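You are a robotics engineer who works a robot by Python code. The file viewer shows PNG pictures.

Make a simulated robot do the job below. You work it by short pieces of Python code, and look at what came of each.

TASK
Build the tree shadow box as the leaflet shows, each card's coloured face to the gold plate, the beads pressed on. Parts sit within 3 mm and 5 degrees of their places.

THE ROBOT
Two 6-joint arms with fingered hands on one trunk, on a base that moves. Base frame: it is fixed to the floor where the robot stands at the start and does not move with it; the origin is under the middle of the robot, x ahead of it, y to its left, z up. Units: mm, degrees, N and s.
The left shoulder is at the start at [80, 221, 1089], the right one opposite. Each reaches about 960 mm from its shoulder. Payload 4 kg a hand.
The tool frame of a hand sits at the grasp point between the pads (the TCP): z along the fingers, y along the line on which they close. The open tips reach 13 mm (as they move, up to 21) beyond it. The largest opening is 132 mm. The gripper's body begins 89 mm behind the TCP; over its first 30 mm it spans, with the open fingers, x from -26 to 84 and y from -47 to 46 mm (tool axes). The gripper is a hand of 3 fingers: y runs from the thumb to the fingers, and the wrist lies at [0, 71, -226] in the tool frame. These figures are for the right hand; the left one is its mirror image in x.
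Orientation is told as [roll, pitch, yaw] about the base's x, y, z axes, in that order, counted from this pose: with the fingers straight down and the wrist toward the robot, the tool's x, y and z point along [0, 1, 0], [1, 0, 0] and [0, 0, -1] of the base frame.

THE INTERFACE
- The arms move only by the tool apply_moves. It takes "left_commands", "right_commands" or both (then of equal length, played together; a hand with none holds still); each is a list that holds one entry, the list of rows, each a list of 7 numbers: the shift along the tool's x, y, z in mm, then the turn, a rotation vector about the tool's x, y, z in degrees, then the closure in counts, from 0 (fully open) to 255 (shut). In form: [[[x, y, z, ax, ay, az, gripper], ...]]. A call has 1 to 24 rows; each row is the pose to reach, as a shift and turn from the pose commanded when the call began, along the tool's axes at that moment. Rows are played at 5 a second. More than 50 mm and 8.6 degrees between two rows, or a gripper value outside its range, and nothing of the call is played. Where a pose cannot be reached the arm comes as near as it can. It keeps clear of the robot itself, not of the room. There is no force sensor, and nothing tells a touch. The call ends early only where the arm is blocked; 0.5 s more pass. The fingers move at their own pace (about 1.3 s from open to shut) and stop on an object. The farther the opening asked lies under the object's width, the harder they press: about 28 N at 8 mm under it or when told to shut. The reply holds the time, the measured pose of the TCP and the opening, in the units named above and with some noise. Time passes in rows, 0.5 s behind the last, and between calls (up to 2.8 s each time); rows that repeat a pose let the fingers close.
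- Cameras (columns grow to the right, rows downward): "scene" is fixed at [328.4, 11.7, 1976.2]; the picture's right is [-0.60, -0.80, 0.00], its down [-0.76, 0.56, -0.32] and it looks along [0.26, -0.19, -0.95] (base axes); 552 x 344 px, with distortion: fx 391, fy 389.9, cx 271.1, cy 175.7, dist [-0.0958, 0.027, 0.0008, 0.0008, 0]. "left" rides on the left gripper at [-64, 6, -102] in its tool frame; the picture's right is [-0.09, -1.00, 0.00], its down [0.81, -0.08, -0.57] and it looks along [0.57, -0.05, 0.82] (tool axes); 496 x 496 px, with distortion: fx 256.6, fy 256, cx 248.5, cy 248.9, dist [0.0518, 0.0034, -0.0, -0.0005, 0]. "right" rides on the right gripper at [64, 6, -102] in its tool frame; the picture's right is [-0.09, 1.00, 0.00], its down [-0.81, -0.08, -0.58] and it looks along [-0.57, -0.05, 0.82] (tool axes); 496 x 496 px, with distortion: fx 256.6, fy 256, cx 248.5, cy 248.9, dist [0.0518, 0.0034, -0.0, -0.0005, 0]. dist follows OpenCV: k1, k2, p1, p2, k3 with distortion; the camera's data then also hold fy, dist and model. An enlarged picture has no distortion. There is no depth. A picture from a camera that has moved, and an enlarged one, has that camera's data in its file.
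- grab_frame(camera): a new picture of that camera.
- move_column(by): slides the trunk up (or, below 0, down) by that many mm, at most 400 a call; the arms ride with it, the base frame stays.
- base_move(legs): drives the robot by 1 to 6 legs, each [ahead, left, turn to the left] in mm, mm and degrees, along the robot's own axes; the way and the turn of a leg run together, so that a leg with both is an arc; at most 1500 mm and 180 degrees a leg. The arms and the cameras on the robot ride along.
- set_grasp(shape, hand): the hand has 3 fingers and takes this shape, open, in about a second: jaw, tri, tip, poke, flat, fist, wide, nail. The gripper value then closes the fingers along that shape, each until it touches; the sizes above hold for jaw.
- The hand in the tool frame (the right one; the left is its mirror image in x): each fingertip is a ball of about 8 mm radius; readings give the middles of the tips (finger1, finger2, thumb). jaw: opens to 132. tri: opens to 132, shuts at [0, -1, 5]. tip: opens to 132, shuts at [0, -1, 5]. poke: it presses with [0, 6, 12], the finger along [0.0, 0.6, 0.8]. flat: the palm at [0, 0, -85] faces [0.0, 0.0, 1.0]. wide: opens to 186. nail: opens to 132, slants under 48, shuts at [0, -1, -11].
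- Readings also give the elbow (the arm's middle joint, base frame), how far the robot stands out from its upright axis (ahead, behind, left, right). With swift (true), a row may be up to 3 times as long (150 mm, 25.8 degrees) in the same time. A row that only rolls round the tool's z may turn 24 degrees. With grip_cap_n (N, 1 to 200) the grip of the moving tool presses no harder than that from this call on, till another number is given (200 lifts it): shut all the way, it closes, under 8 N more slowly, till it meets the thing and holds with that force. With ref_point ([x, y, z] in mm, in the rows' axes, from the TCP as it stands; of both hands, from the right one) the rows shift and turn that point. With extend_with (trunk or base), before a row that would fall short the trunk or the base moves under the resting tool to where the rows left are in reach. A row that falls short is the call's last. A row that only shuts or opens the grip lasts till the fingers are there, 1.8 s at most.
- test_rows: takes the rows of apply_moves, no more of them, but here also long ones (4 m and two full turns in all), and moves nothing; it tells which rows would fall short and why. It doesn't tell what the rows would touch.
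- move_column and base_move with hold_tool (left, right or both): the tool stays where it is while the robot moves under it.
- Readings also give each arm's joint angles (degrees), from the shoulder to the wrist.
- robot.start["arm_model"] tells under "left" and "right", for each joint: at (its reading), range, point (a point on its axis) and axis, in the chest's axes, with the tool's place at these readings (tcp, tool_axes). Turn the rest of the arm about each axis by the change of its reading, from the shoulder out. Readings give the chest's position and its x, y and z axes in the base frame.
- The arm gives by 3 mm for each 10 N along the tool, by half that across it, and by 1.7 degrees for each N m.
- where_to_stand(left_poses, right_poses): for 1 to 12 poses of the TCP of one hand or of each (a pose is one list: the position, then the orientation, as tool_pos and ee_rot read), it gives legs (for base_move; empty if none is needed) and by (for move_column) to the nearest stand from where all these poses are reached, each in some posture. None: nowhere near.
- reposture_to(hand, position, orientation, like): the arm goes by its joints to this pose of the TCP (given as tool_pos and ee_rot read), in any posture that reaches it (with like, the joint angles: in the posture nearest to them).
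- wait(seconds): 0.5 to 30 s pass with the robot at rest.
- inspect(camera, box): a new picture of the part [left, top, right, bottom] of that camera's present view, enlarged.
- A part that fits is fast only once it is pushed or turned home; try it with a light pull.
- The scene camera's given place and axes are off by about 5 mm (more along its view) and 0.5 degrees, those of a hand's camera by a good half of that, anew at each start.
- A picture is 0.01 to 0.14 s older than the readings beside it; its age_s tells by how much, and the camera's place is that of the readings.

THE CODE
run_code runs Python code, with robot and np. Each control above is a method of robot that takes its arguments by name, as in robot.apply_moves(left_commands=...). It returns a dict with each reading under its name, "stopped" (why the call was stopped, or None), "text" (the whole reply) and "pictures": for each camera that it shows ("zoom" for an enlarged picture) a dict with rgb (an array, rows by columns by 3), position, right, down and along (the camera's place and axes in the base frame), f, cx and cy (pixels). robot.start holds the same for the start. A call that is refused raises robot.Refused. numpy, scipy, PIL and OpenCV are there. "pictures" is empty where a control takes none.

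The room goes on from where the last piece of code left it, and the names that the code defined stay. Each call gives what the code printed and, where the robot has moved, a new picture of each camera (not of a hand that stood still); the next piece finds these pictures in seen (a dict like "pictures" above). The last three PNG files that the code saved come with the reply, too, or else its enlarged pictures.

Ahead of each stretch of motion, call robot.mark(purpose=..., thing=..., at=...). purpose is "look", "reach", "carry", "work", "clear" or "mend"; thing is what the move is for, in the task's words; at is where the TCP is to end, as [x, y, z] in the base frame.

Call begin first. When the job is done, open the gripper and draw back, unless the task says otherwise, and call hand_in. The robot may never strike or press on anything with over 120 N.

Request:
begin()

```text
The code runs in /workdir/runs/start0.
time: 0.0
left_tool_pos: [446.1, 597.9, 544.5]
left_ee_rot: [21.4, -19.5, -3.7]
left_opening: 131.8
left_shape: jaw
left_fingertips: [[-11.9, 73.5, 5.0], [12.0, 73.7, 4.5], [-0.4, -74.7, 4.1]]
left_joint angles: [39.6, 12.7, 0.0, 89.5, -28.1, -105.1, -39.2]
left_elbow: [172.4, 298.0, 730.1]
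right_tool_pos: [267.4, -209.4, 1139.2]
right_ee_rot: [0.1, 0.2, 0.0]
right_opening: 131.8
right_shape: jaw
right_fingertips: [[11.4, 73.9, 4.6], [-11.8, 73.8, 4.9], [0.3, -74.9, 3.9]]
right_joint angles: [-2.3, 77.2, 0.0, 129.4, -1.6, 113.5, 1.1]
right_elbow: [454.5, -207.7, 1044.0]
trunk travel left (down, up): [-341.0, 499.0]
robot x, y, heading: [1.9, -0.9, 0.0]
stands out: [530.0, 290.0, 617.0, 295.0]
chest position: [2.3, 0.6, 1088.2]
chest axes: [[1.0, 0.0, -0.0025], [0.0, 1.0, -0.0007], [0.0025, 0.0007, 1.0]]
at 0 s; pictures: scene, right, left
```

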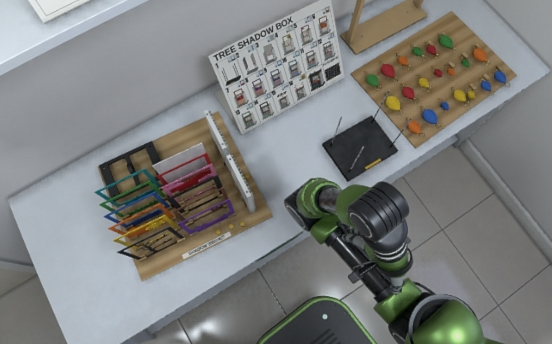

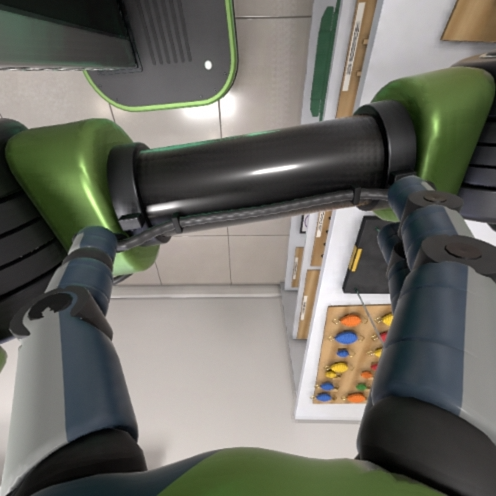

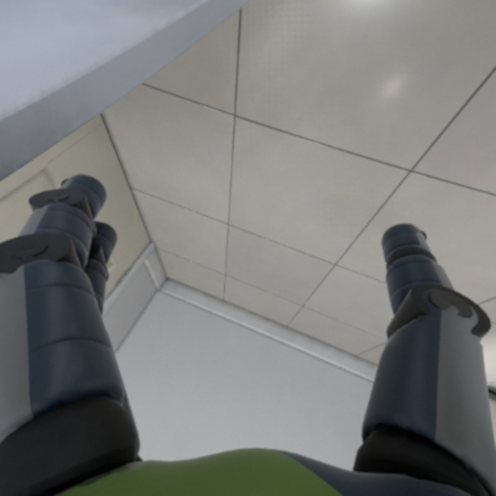

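```python
from PIL import Image
import json
def sv(r,name,key='zoom'):
    Image.fromarray(r['pictures'][key]['rgb']).save(name)
print(robot.start.keys())
print({k:v for k,v in robot.start.items() if k not in('pictures',)})
r=robot.inspect(camera='scene',box=[200,0,350,140]); sv(r,'a.png'); print({k:v for k,v in r['pictures']['zoom'].items() if k!='rgb'}, r['pictures']['zoom']['rgb'].shape)
r=robot.inspect(camera='scene',box=[85,105,285,285]); sv(r,'b.png')
r=robot.inspect(camera='scene',box=[310,100,420,190]); sv(r,'c.png')
```

```text
dict_keys(['stopped', 'text', 'time', 'left_tool_pos', 'left_ee_rot', 'left_opening', 'left_shape', 'left_fingertips', 'left_joint angles', 'left_elbow', 'right_tool_pos', 'right_ee_rot', 'right_opening', 'right_shape', 'right_fingertips', 'right_joint angles', 'right_elbow', 'trunk travel left (down, up)', 'robot x, y, heading', 'stands out', 'chest position', 'chest axes', 'pictures', 'arm_model'])
{'stopped': None, 'text': 'time: 0.0\nleft_tool_pos: [446.1, 597.9, 544.5]\nleft_ee_rot: [21.4, -19.5, -3.7]\nleft_opening: 131.8\nleft_shape: jaw\nleft_fingertips: [[-11.9, 73.5, 5.0], [12.0, 73.7, 4.5], [-0.4, -74.7, 4.1]]\nleft_joint angles: [39.6, 12.7, 0.0, 89.5, -28.1, -105.1, -39.2]\nleft_elbow: [172.4, 298.0, 730.1]\nright_tool_pos: [267.4, -209.4, 1139.2]\nright_ee_rot: [0.1, 0.2, 0.0]\nright_opening: 131.8\nright_shape: jaw\nright_fingertips: [[11.4, 73.9, 4.6], [-11.8, 73.8, 4.9], [0.3, -74.9, 3.9]]\nright_joint angles: [-2.3, 77.2, 0.0, 129.4, -1.6, 113.5, 1.1]\nright_elbow: [454.5, -207.7, 1044.0]\ntrunk travel left (down, up): [-341.0, 499.0]\nrobot x, y, heading: [1.9, -0.9, 0.0]\nstands out: [530.0, 290.0, 617.0, 295.0]\nchest position: [2.3, 0.6, 1088.2]\nchest axes: [[1.0, 0.0, -0.0025], [0.0, 1.0, -0.0007], [0.0025, 0.0007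, 1.0]]', 'time': 0.0, 'left_tool_pos': [446.1, 597.9, 544.5], 'left_ee_rot': [21.4, -19.5, -3.7], 'left_opening': 131.8, 'left_shape': 'jaw', 'left_fingertips': [[-11.9, 73.5, 5.0], [12.0, 73.7, 4.5], [-0.4, -74.7, 4.1]], 'left_joint angles': [39.6, 12.7, 0.0, 89.5, -28.1, -105.1, -39.2], 'left_elbow': [172.4, 298.0, 730.1], 'right_tool_pos': [267.4, -209.4, 1139.2], 'right_ee_rot': [0.1, 0.2, 0.0], 'right_opening': 131.8, 'right_shape': 'jaw', 'right_fingertips': [[11.4, 73.9, 4.6], [-11.8, 73.8, 4.9], [0.3, -74.9, 3.9]], 'right_joint angles': [-2.3, 77.2, 0.0, 129.4, -1.6, 113.5, 1.1], 'right_elbow': [454.5, -207.7, 1044.0], 'trunk travel left (down, up)': [-341.0, 499.0], 'robot x, y, heading': [1.9, -0.9, 0.0], 'stands out': [530.0, 290.0, 617.0, 295.0], 'chest position': [2.3, 0.6, 1088.2], 'chest axes': [[1.0, 0.0, -0.0025], [0.0, 1.0, -0.0007], [0.0025, 0.0007, 1.0]], 'arm_model': {'left': {'at': [39.63, 12.71, 0.0, 89.55, -28.11, -105.13, -39.23], 'range': [[-107.0, 107.0], [-66.0, 124.0], [0.0, 0.0], [2.0, 147.0], [-164.0, 164.0], [-115.0, 115.0], [-172.0, 172.0]], 'point': [[77.0, 219.9, 104.1], [77.3, 220.0, 0.5], [96.6, 235.9, -109.2], [170.2, 296.5, -356.7], [258.8, 369.9, -370.3], [433.7, 514.8, -320.3], [409.5, 536.0, -382.5]], 'axis': [[-0.0025, -0.0007, 1.0], [0.6378, -0.7702, 0.001], [0.0, 0.0, 0.0], [0.6378, -0.7702, 0.001], [-0.7521, -0.6232, -0.2146], [0.6408, -0.6152, -0.4592], [0.3451, -0.3035, 0.8881]], 'slides': [False, False, False, False, False, False, False], 'tcp': [443.5, 596.9, -541.8], 'tool_axes': [[-0.0627, 0.9367, 0.3445], [0.9392, -0.0614, 0.3378], [0.3376, 0.3447, -0.8759]]}, 'right': {'at': [-2.32, 77.19, 0.0, 129.37, -1.63, 113.54, 1.13], 'range': [[-107.0, 107.0], [-66.0, 124.0], [0.0, 0.0], [2.0, 147.0], [-164.0, 164.0], [-115.0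, 115.0], [-172.0, 172.0]], 'point': [[77.0, -221.7, 103.8], [77.3, -221.6, 0.2], [186.9, -217.2, -24.5], [451.1, -206.5, -45.0], [435.9, -207.2, 69.8], [331.4, -211.5, 277.6], [286.7, -211.5, 223.8]], 'axis': [[0.0025, 0.0007, -1.0], [0.0405, -0.9992, -0.0006], [0.0, 0.0, 0.0], [0.0405, -0.9992, -0.0006], [-0.449, -0.0188, 0.8933], [0.0151, -0.9998, -0.0134], [-0.6397, 0.0006, -0.7686]], 'slides': [False, False, False, False, False, False, False], 'tcp': [261.6, -211.3, 51.7], 'tool_axes': [[0.0, 1.0, 0.0008], [1.0, 0.0, 0.004], [0.004, 0.0008, -1.0]]}}}
{'position': array([ 328.4,   11.7, 1976.2]), 'right': array([-0.5952, -0.8036,  0.    ]), 'down': array([-0.7616,  0.5641, -0.3189]), 'along': array([ 0.2563, -0.1898, -0.9478]), 'f': 937.0, 'cx': 266.5, 'cy': 432.4, 'age_s': 0.032} (347, 552, 3)
at 0 s; pictures: a.png, b.png, c.png
```

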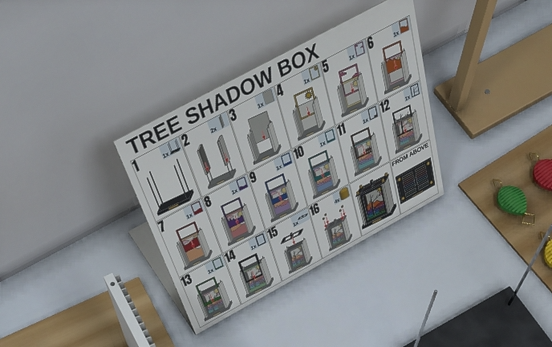

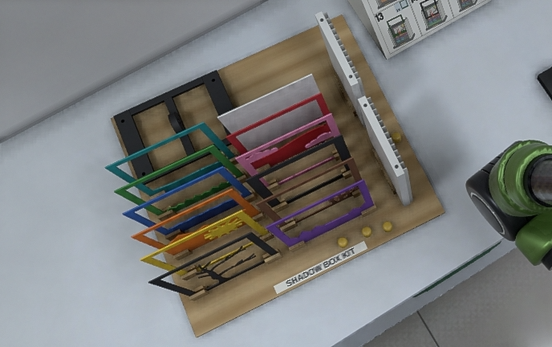

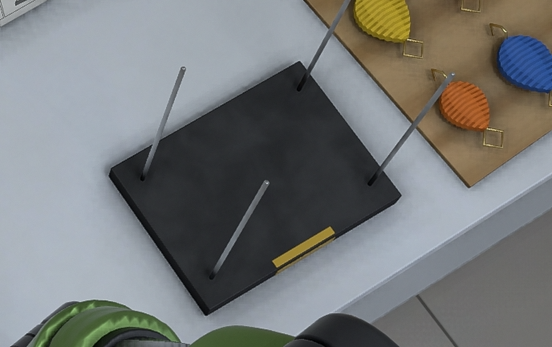

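```python
import cv2
def zoom(cam,box,name=None,scale=2):
    r=robot.inspect(camera=cam,box=box); p=r['pictures']['zoom']
    if name:
        im=Image.fromarray(p['rgb']); im=im.resize((int(im.width*scale),int(im.height*scale)),Image.LANCZOS); im.save(name)
    return p
p=zoom('scene',[205,38,285,88],'a.png')
p=zoom('scene',[265,2,345,52],'b.png')
p=zoom('scene',[215,80,295,134],'c.png')
```

```text
at 0 s; pictures: a.png, b.png, c.png
```

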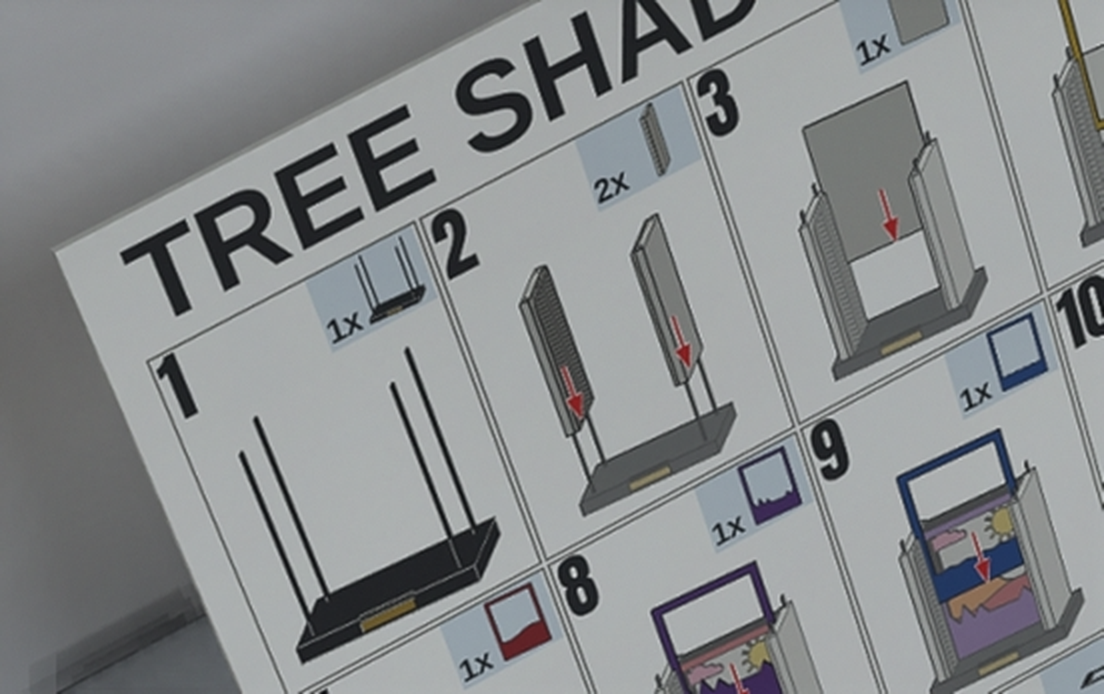

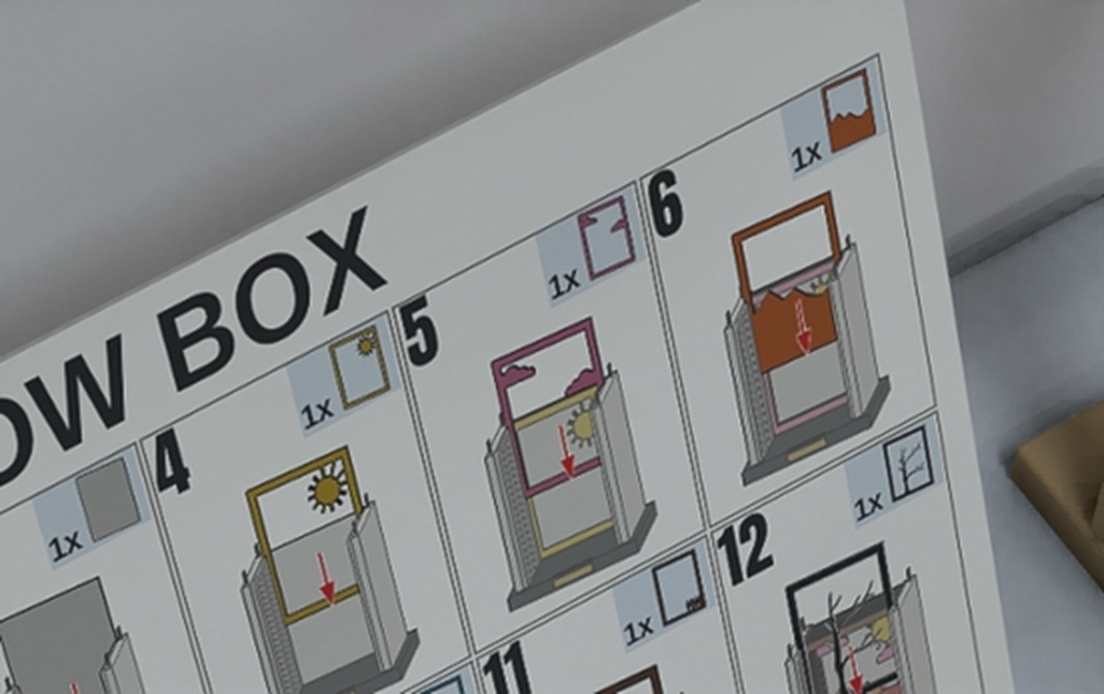

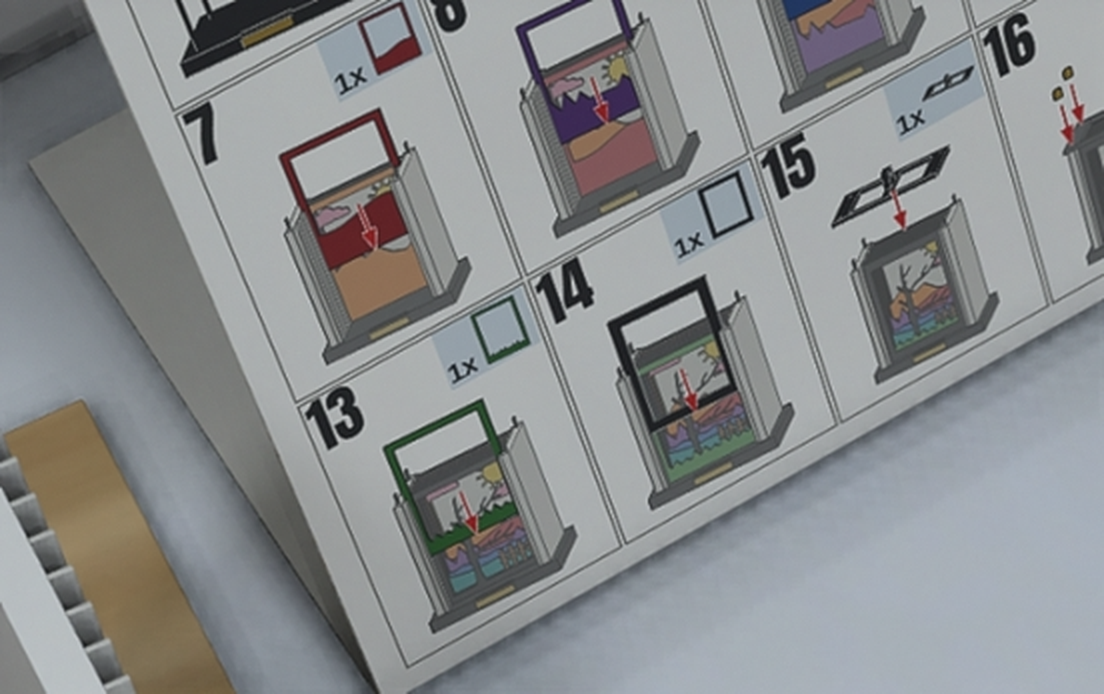

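```python
p=zoom('scene',[270,40,345,90],'a.png')
p=zoom('scene',[280,60,350,104],'b.png')
p=zoom('scene',[318,60,348,85],'c.png')
```

```text
at 0 s; pictures: a.png, b.png, c.png
```

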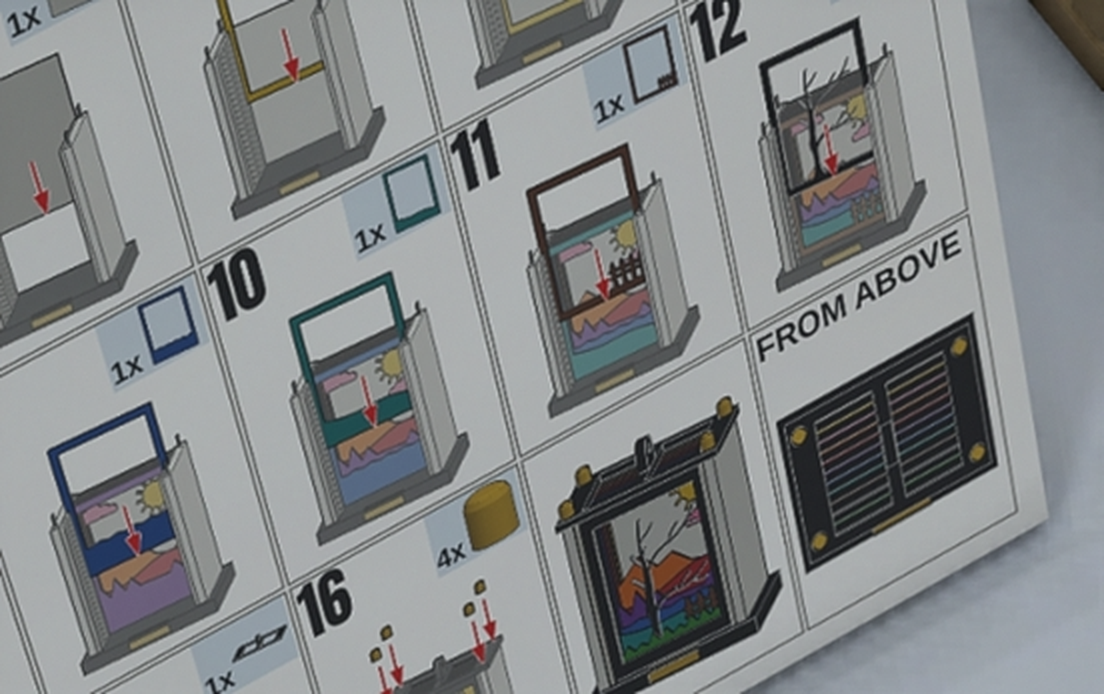

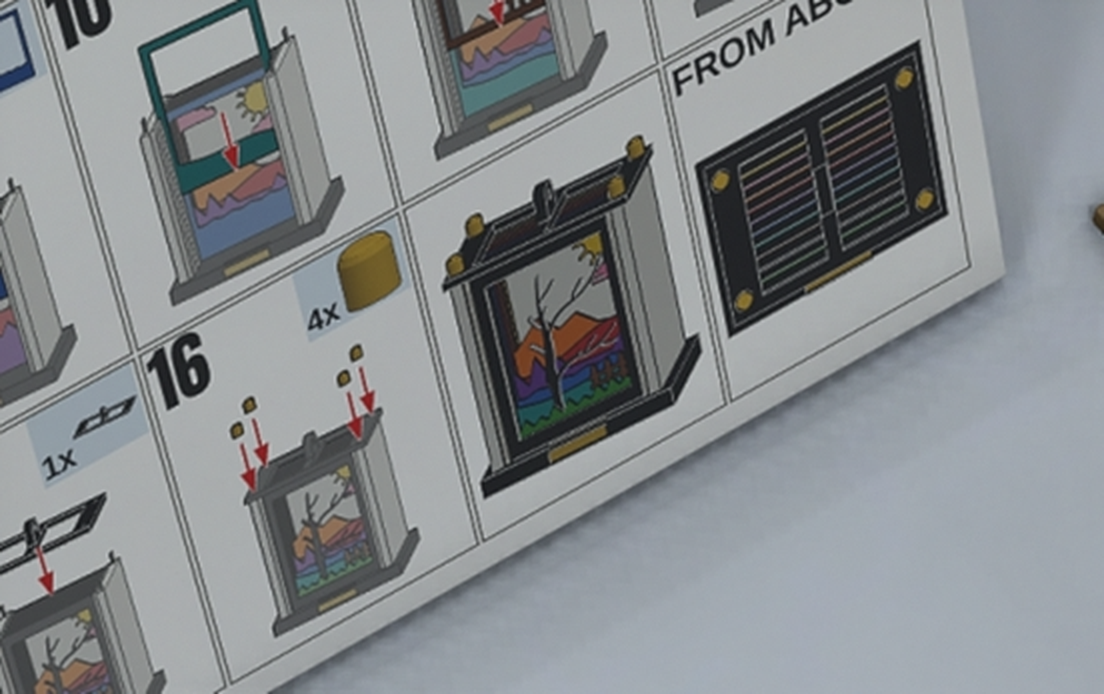

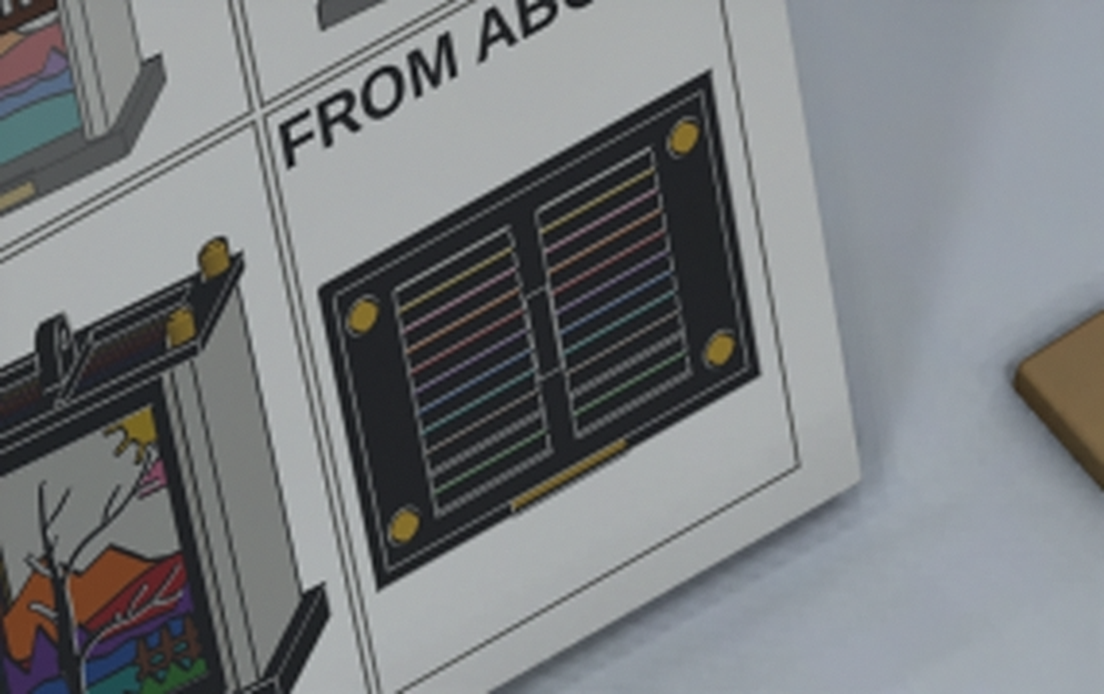

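```python
p=zoom('scene',[88,135,188,225],'a.png',2.5)
p=zoom('scene',[88,190,198,280],'b.png',2.5)
p=zoom('scene',[150,135,250,235],'c.png',2.5)
```

```text
at 0 s; pictures: a.png, b.png, c.png
```

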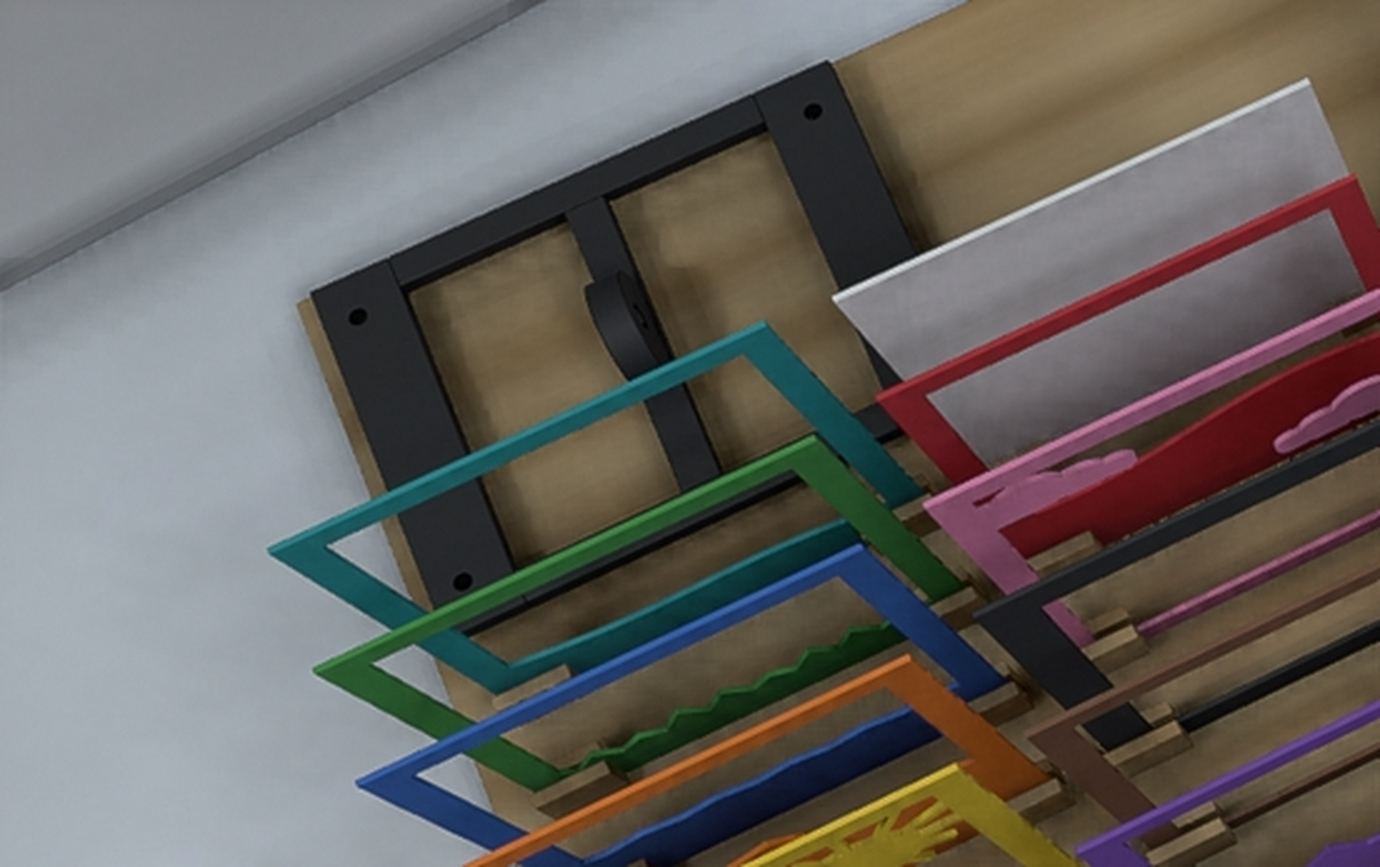

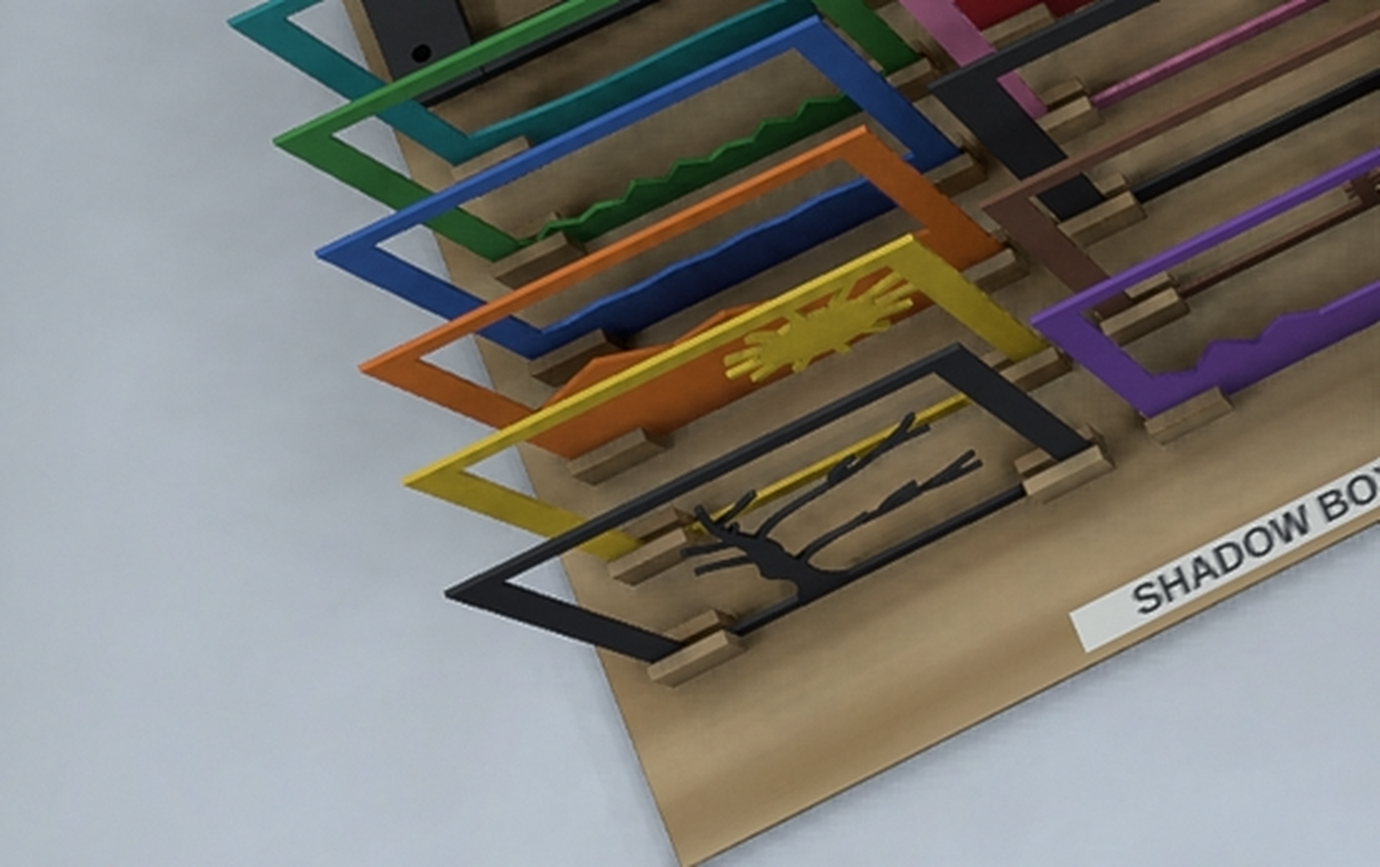

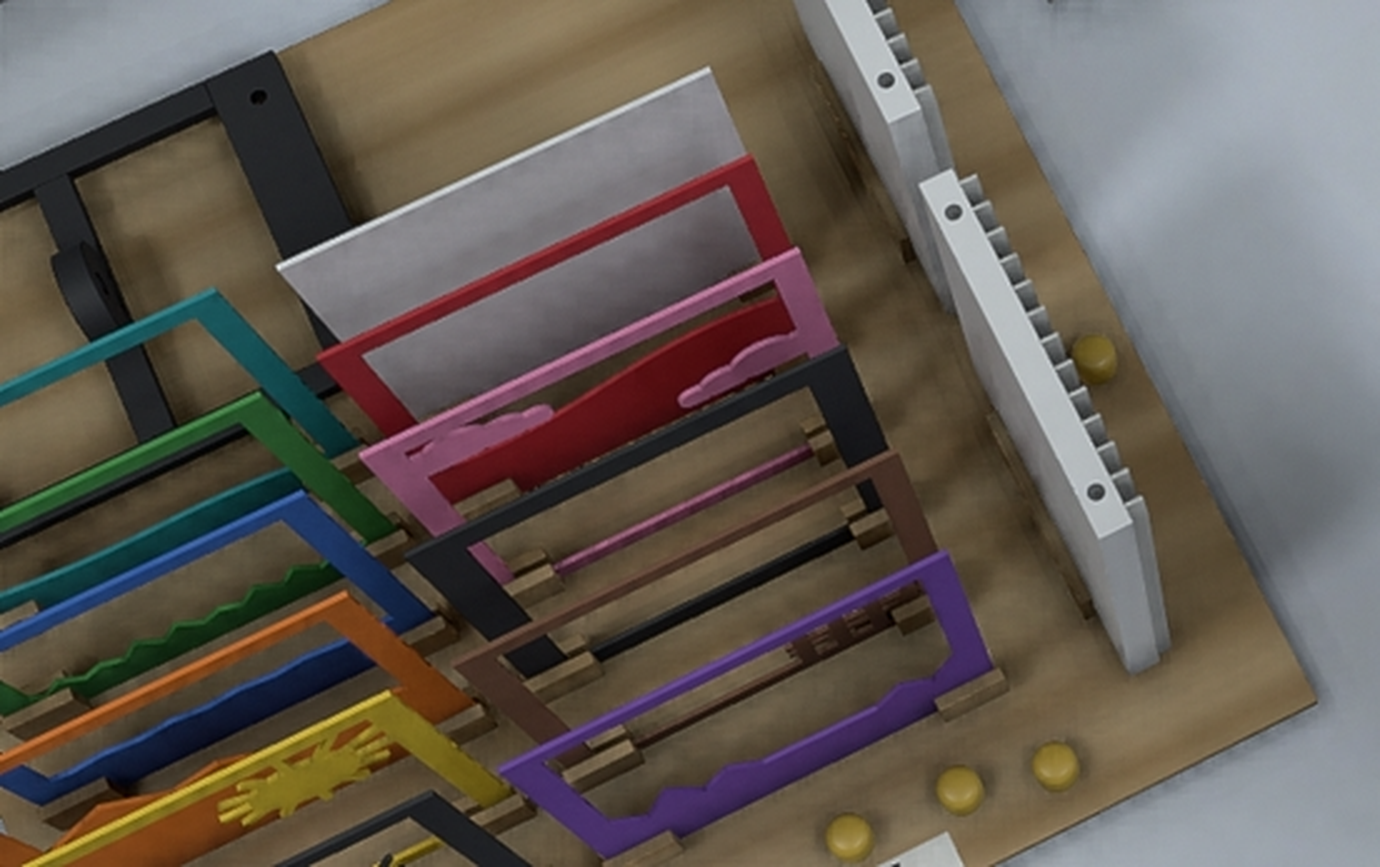

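```python
Z={}
Z['w']=zoom('scene',[190,100,280,230],'a.png',2.5)
Z['rb']=zoom('right',[320,200,420,420],'b.png',2)
Z['base']=zoom('scene',[315,105,410,185],'c.png',2.5)
for k in Z: print(k,{a:b for a,b in Z[k].items() if a!='rgb'},Z[k]['rgb'].shape)
for k in robot.start['pictures']: print(k,{a:b for a,b in robot.start['pictures'][k].items() if a!='rgb'})
```

```text
w {'position': array([ 328.4,   11.7, 1976.2]), 'right': array([-0.5952, -0.8036,  0.    ]), 'down': array([-0.7616,  0.5641, -0.3189]), 'along': array([ 0.2563, -0.1898, -0.9478]), 'f': 1032.0, 'cx': 372.0, 'cy': 202.0, 'age_s': 0.032} (347, 552, 3)
rb {'position': array([ 274. , -144.6, 1240.4]), 'right': array([ 0.9957, -0.093 , -0.0014]), 'down': array([-0.0752, -0.8141,  0.5759]), 'along': array([-0.0547, -0.5733, -0.8175]), 'f': 589.8, 'cx': -24.7, 'cy': 111.9, 'age_s': 0.028} (496, 496, 3)
base {'position': array([ 328.4,   11.7, 1976.2]), 'right': array([-0.5952, -0.8036,  0.    ]), 'down': array([-0.7616,  0.5641, -0.3189]), 'along': array([ 0.2563, -0.1898, -0.9478]), 'f': 1665.6, 'cx': -117.8, 'cy': 306.5, 'age_s': 0.032} (347, 552, 3)
scene {'position': array([ 328.4,   11.7, 1976.2]), 'right': array([-0.5952, -0.8036,  0.    ]), 'down': array([-0.7616,  0.5641, -0.3189]), 'along': array([ 0.2563, -0.1898, -0.9478]), 'f': 391.0, 'cx': 271.1, 'cy': 175.7, 'fy': 389.9, 'dist': array([-0.0958,  0.027 ,  0.0008,  0.0008,  0.    ]), 'model': 'radial', 'age_s': 0.032}
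right {'position': array([ 274. , -144.6, 1240.4]), 'right': array([ 0.9957, -0.093 , -0.0014]), 'down': array([-0.0752, -0.8141,  0.5759]), 'along': array([-0.0547, -0.5733, -0.8175]), 'f': 256.6, 'cx': 248.5, 'cy': 248.9, 'fy': 256.0, 'dist': array([ 0.0518,  0.0034, -0.    , -0.0005,  0.    ]), 'model': 'radial', 'age_s': 0.028}
left {'position': array([421.9, 502.5, 612.3]), 'right': array([-0.9318, -0.0256, -0.3622]), 'down': array([-0.3112,  0.5705,  0.76  ]), 'along': array([ 0.1871,  0.8208, -0.5396]), 'f': 256.6, 'cx': 248.5, 'cy': 248.9, 'fy': 256.0, 'dist': array([ 0.0518,  0.0034, -0.    , -0.0005,  0.    ]), 'model': 'radial', 'age_s': 0.032}
at 0 s; pictures: a.png, b.png, c.png
```

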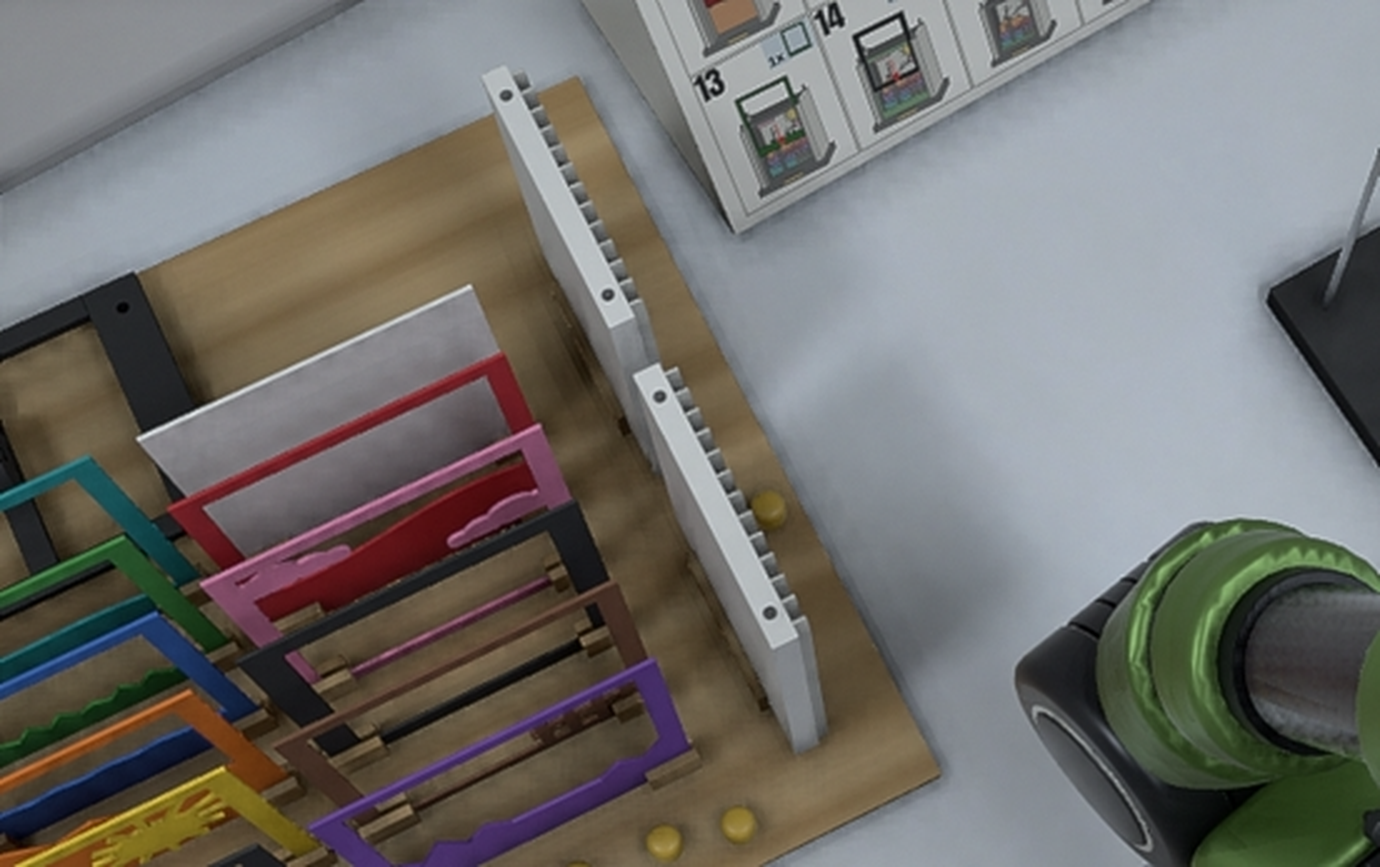

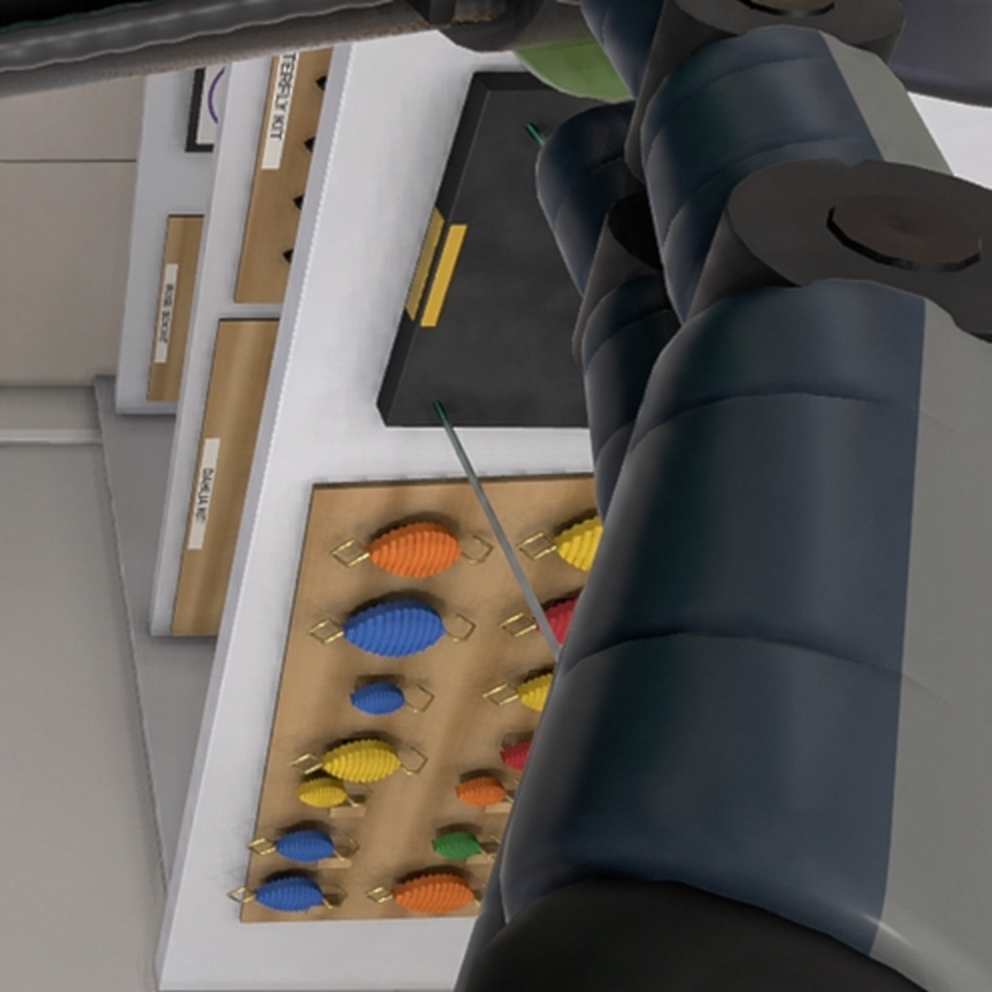

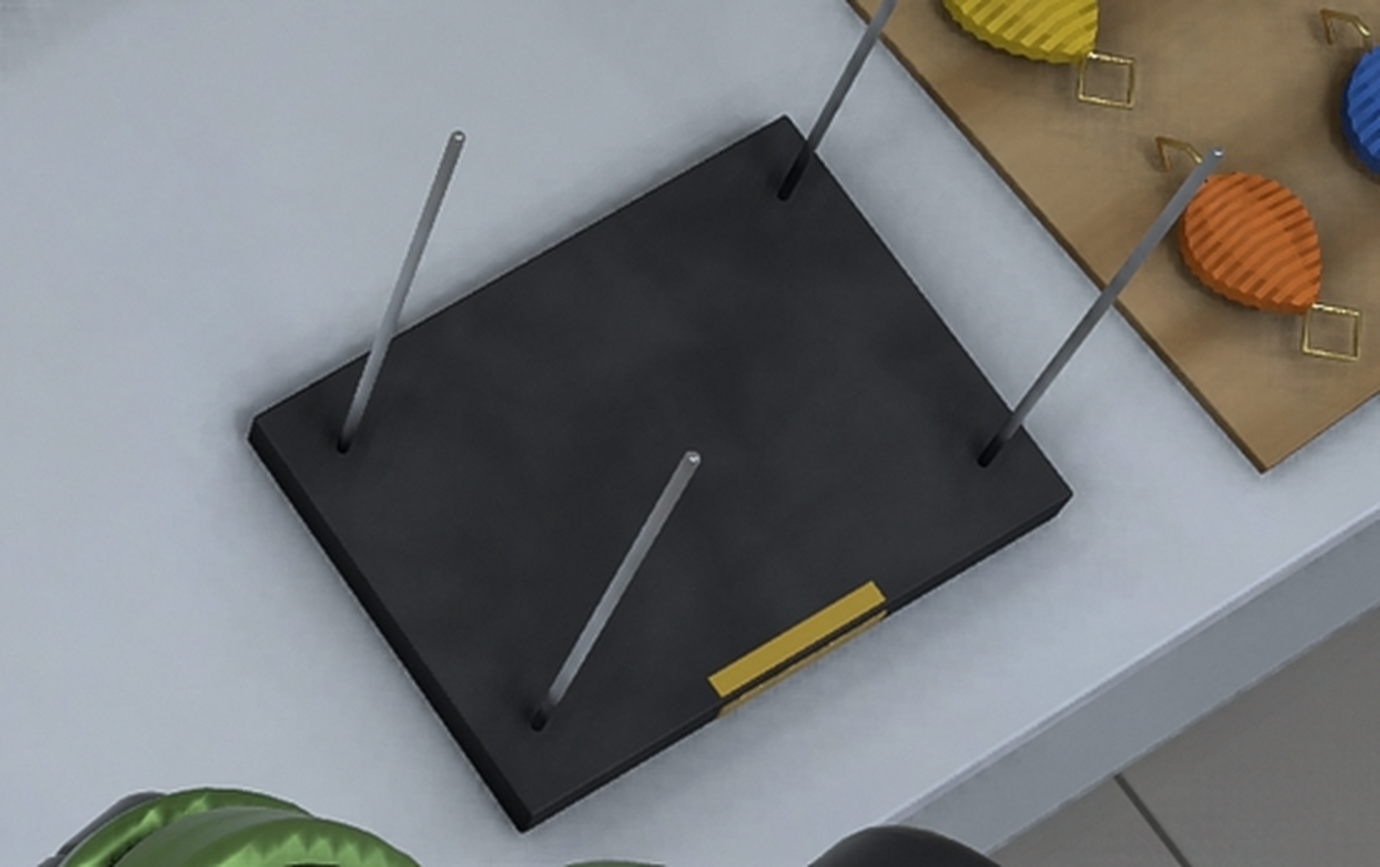

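```python
np.set_printoptions(precision=1,suppress=True,linewidth=160)
def ray(p,u,v,s=1):
    u=(u+.5)/s-.5; v=(v+.5)/s-.5
    if 'dist' in p and p['dist'] is not None:
        K=np.array([[p['f'],0,p['cx']],[0,p['fy'],p['cy']],[0,0,1]])
        x,y=cv2.undistortPoints(np.array([[[u,v]]],float),K,np.array(p['dist']))[0,0]
    else:
        x=(u-p['cx'])/p['f']; y=(v-p['cy'])/p['f']
    d=np.array(p['right'])*x+np.array(p['down'])*y+np.array(p['along'])
    return np.array(p['position'],float),d/np.linalg.norm(d)
def proj(p,X,s=1):
    X=np.atleast_2d(X)-np.array(p['position'])
    c=np.stack([X@p['right'],X@p['down'],X@p['along']],1)
    x=c[:,0]/c[:,2];y=c[:,1]/c[:,2]
    if 'dist' in p:
        k1,k2,p1,p2,k3=p['dist']; r2=x*x+y*y; g=1+k1*r2+k2*r2*r2+k3*r2**3
        x,y=x*g+2*p1*x*y+p2*(r2+2*x*x), y*g+p1*(r2+2*y*y)+2*p2*x*y
    uv=np.stack([x*p['f']+p['cx'],y*p.get('fy',p['f'])+p['cy']],1)
    return (uv+.5)*s-.5
def onz(p,u,v,z,s=1):
    o,d=ray(p,u,v,s); return o+d*(z-o[2])/d[2]
def tri(*rays):
    A=np.zeros((3,3));b=np.zeros(3)
    for o,d in rays:
        M=np.eye(3)-np.outer(d,d);A+=M;b+=M@o
    X=np.linalg.solve(A,b)
    return X,[round(float(np.linalg.norm(np.cross(X-o,d))),2) for o,d in rays]
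B=Z['base'];Rb=Z['rb']
print('FR rod foot',tri(ray(B,985,462,2.5),ray(Rb,437,404,2)))
print('FL rod foot',tri(ray(B,538,725,2.5),ray(Rb,530,126,2)))
print('gold',tri(ray(B,873,582,2.5),ray(Rb,436,326,2)),tri(ray(B,709,680,2.5),ray(Rb,467,225,2)))
print('board corner',tri(ray(B,1265,470,2.5),ray(Rb,314,485,2)))
print('base corner',tri(ray(B,1072,492,2.5),ray(Rb,386,425,2)))
```

```text
FR rod foot (array([ 494.3, -610. ,  776.6]), [2.44, 2.44])
FL rod foot (array([ 513.4, -443.4,  769.9]), [0.56, 0.56])
gold (array([ 485.6, -555.2,  776.1]), [1.8, 1.8]) (array([ 492.2, -494.2,  773.5]), [1.36, 1.36])
board corner (array([ 441.1, -689.1,  757.7]), [3.33, 3.33])
base corner (array([ 470.6, -626.8,  773.2]), [2.83, 2.83])
at 0 s; pictures: none, as the robot has not moved
```

```python
Z['base2']=zoom('scene',[320,90,420,180],'c.png',2.5)
zb=775
def vert(p,foot,top,z0,s):
    F=onz(p,*foot,z0,s); o,d=ray(p,*top,s)
    X,e=tri((o,d),(F,np.array([0,0,1.])))
    return F,X,e
for n,f,t in [('FL',(538,725),(693,457)),('FR',(985,462),(1217,152)),('BL',(343,448),(458,135))]:
    print(n,vert(B,f,t,zb,2.5))
print('BR',onz(B,783,195,zb,2.5))
for c in [(255,420),(785,116),(1072,492),(530,817)]: print(onz(B,*c,zb,2.5))
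W=Z['w']
print('wall near',vert(W,(795,753),(774,649),764,2.5), vert(W,(819,744),(798,637),764,2.5))
print('kit corners',onz(W,940,773,764,2.5),onz(W,578,77,764,2.5))
for b in [(768,508),(739,824),(663,842)]: print('bead',onz(W,*b,772,2.5))
S=robot.start['pictures']['scene']
for c in [(8,198),(60,343),(552,48),(275,252),(497,2),(140,277),(98,167)]: print(c,onz(S,*c,760))
print('leaflet',onz(S,241,134,760),onz(S,344,76,760))
```

```text
FL (array([ 512.9, -441. ,  775. ]), array([ 512.9, -441. ,  985.3]), [0.06, 0.06])
FR (array([ 496.4, -609.3,  775. ]), array([ 496.4, -609.3,  985.7]), [0.03, 0.03])
BL (array([ 619.3, -451.3,  775. ]), array([ 619.4, -451.2,  986.2]), [0.1, 0.1])
BR [ 603.5 -619.6  775. ]
[ 643.1 -435.2  775. ]
[ 624.3 -638.7  775. ]
[ 472.8 -624.2  775. ]
[ 491.7 -420.   775. ]
wall near (array([ 594.3, -104.1,  764. ]), array([ 594.2, -104.4,  951. ]), [0.35, 0.35]) (array([ 591.1, -115.9,  764. ]), array([ 591.2, -115.6,  954.6]), [0.4, 0.4])
kit corners [ 545.  -154.2  764. ] [ 957.3 -223.6  764. ]
bead [ 700.8 -164.4  772. ]
bead [580.4 -62.1 772. ]
bead [594.7 -28.3 772. ]
(8, 198) [1120.3  525.5  760. ]
(60, 343) [608.5 587.5 760. ]
(552, 48) [  428.6 -1432.4   760. ]
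(275, 252) [449.8 -93.1 760. ]
(497, 2) [  712.4 -1420.2   760. ]
(140, 277) [632.7 286.8 760. ]
(98, 167) [1030.   218.8  760. ]
leaflet [ 839.4 -238.9  760. ] [ 807.6 -672.3  760. ]
at 0 s; pictures: c.png
```

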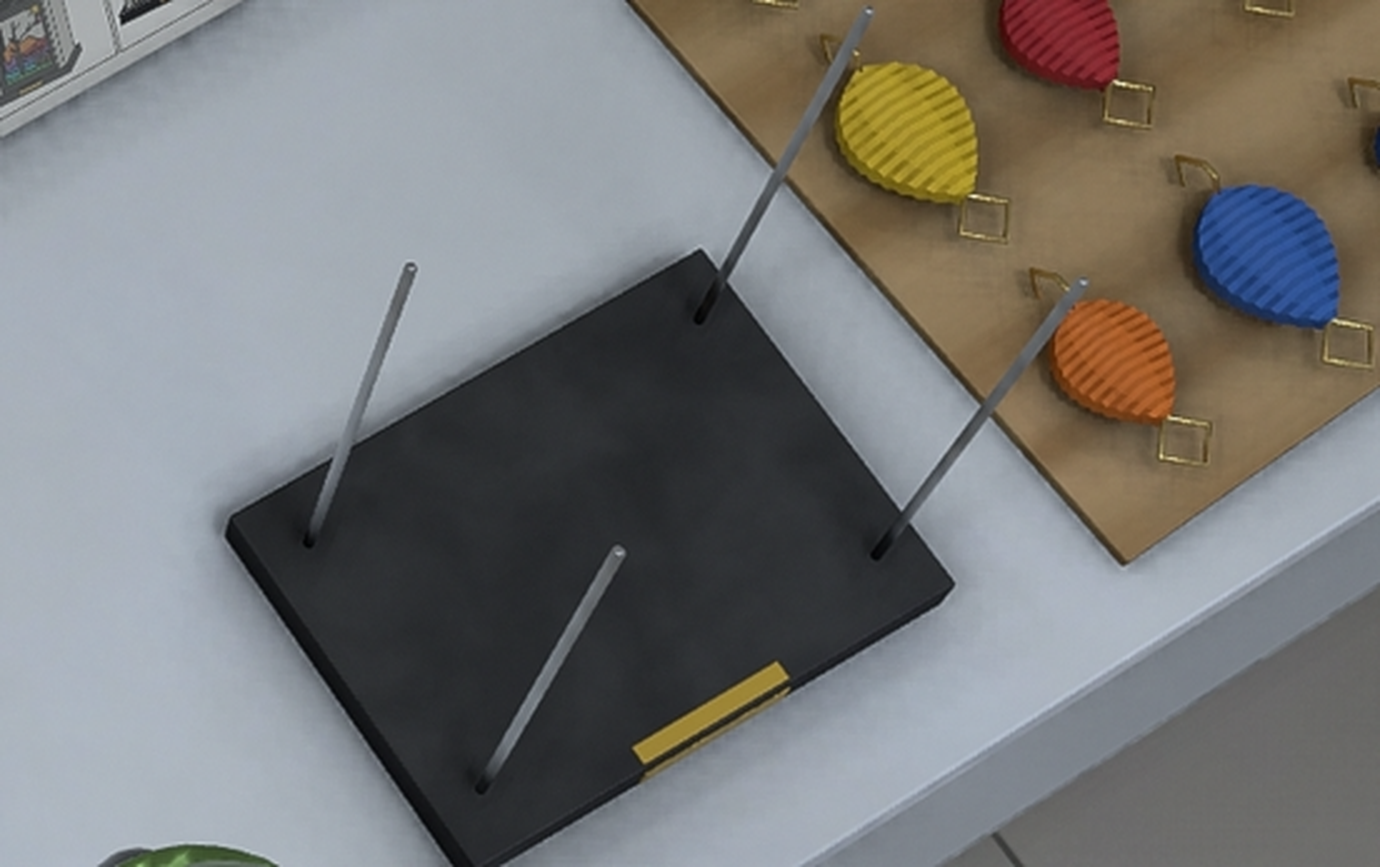

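```python
def ortho(p,z,x0,x1,y0,y1,res=1.0,name=None):
    xs=np.arange(x1,x0,-res); ys=np.arange(y1,y0,-res)
    X,Y=np.meshgrid(xs,ys,indexing='ij')
    uv=proj(p,np.stack([X.ravel(),Y.ravel(),np.full(X.size,z)],1)).astype(np.float32)
    im=cv2.remap(p['rgb'],uv[:,0].reshape(X.shape),uv[:,1].reshape(X.shape),cv2.INTER_CUBIC)
    if name: Image.fromarray(im).save(name)
    return im
im=ortho(S,760,200,1200,-1000,700,1.25)
for x in range(200,1200,100): cv2.line(im,(0,int((1200-x)/1.25)),(2000,int((1200-x)/1.25)),(255,255,0),1); cv2.putText(im,str(x),(0,int((1200-x)/1.25)),0,.5,(255,0,0))
for y in range(-1000,700,100): cv2.line(im,(int((700-y)/1.25),0),(int((700-y)/1.25),2000),(255,255,0),1); cv2.putText(im,str(y),(int((700-y)/1.25),15),0,.5,(255,0,0))
Image.fromarray(im).save('a.png')
Z['wn']=zoom('scene',[205,148,271,213],'b.png',3)
Z['wf']=zoom('scene',[185,105,251,163],'c.png',3)
print(Z['wn']['f'],Z['wf']['f'])
print(onz(B,885,826,760,2.5),onz(B,1380,505,760,2.5))
```

```text
2073.8 2303.8
[ 426.8 -511.   760. ] [ 413.6 -707.1  760. ]
at 0 s; pictures: a.png, b.png, c.png
```

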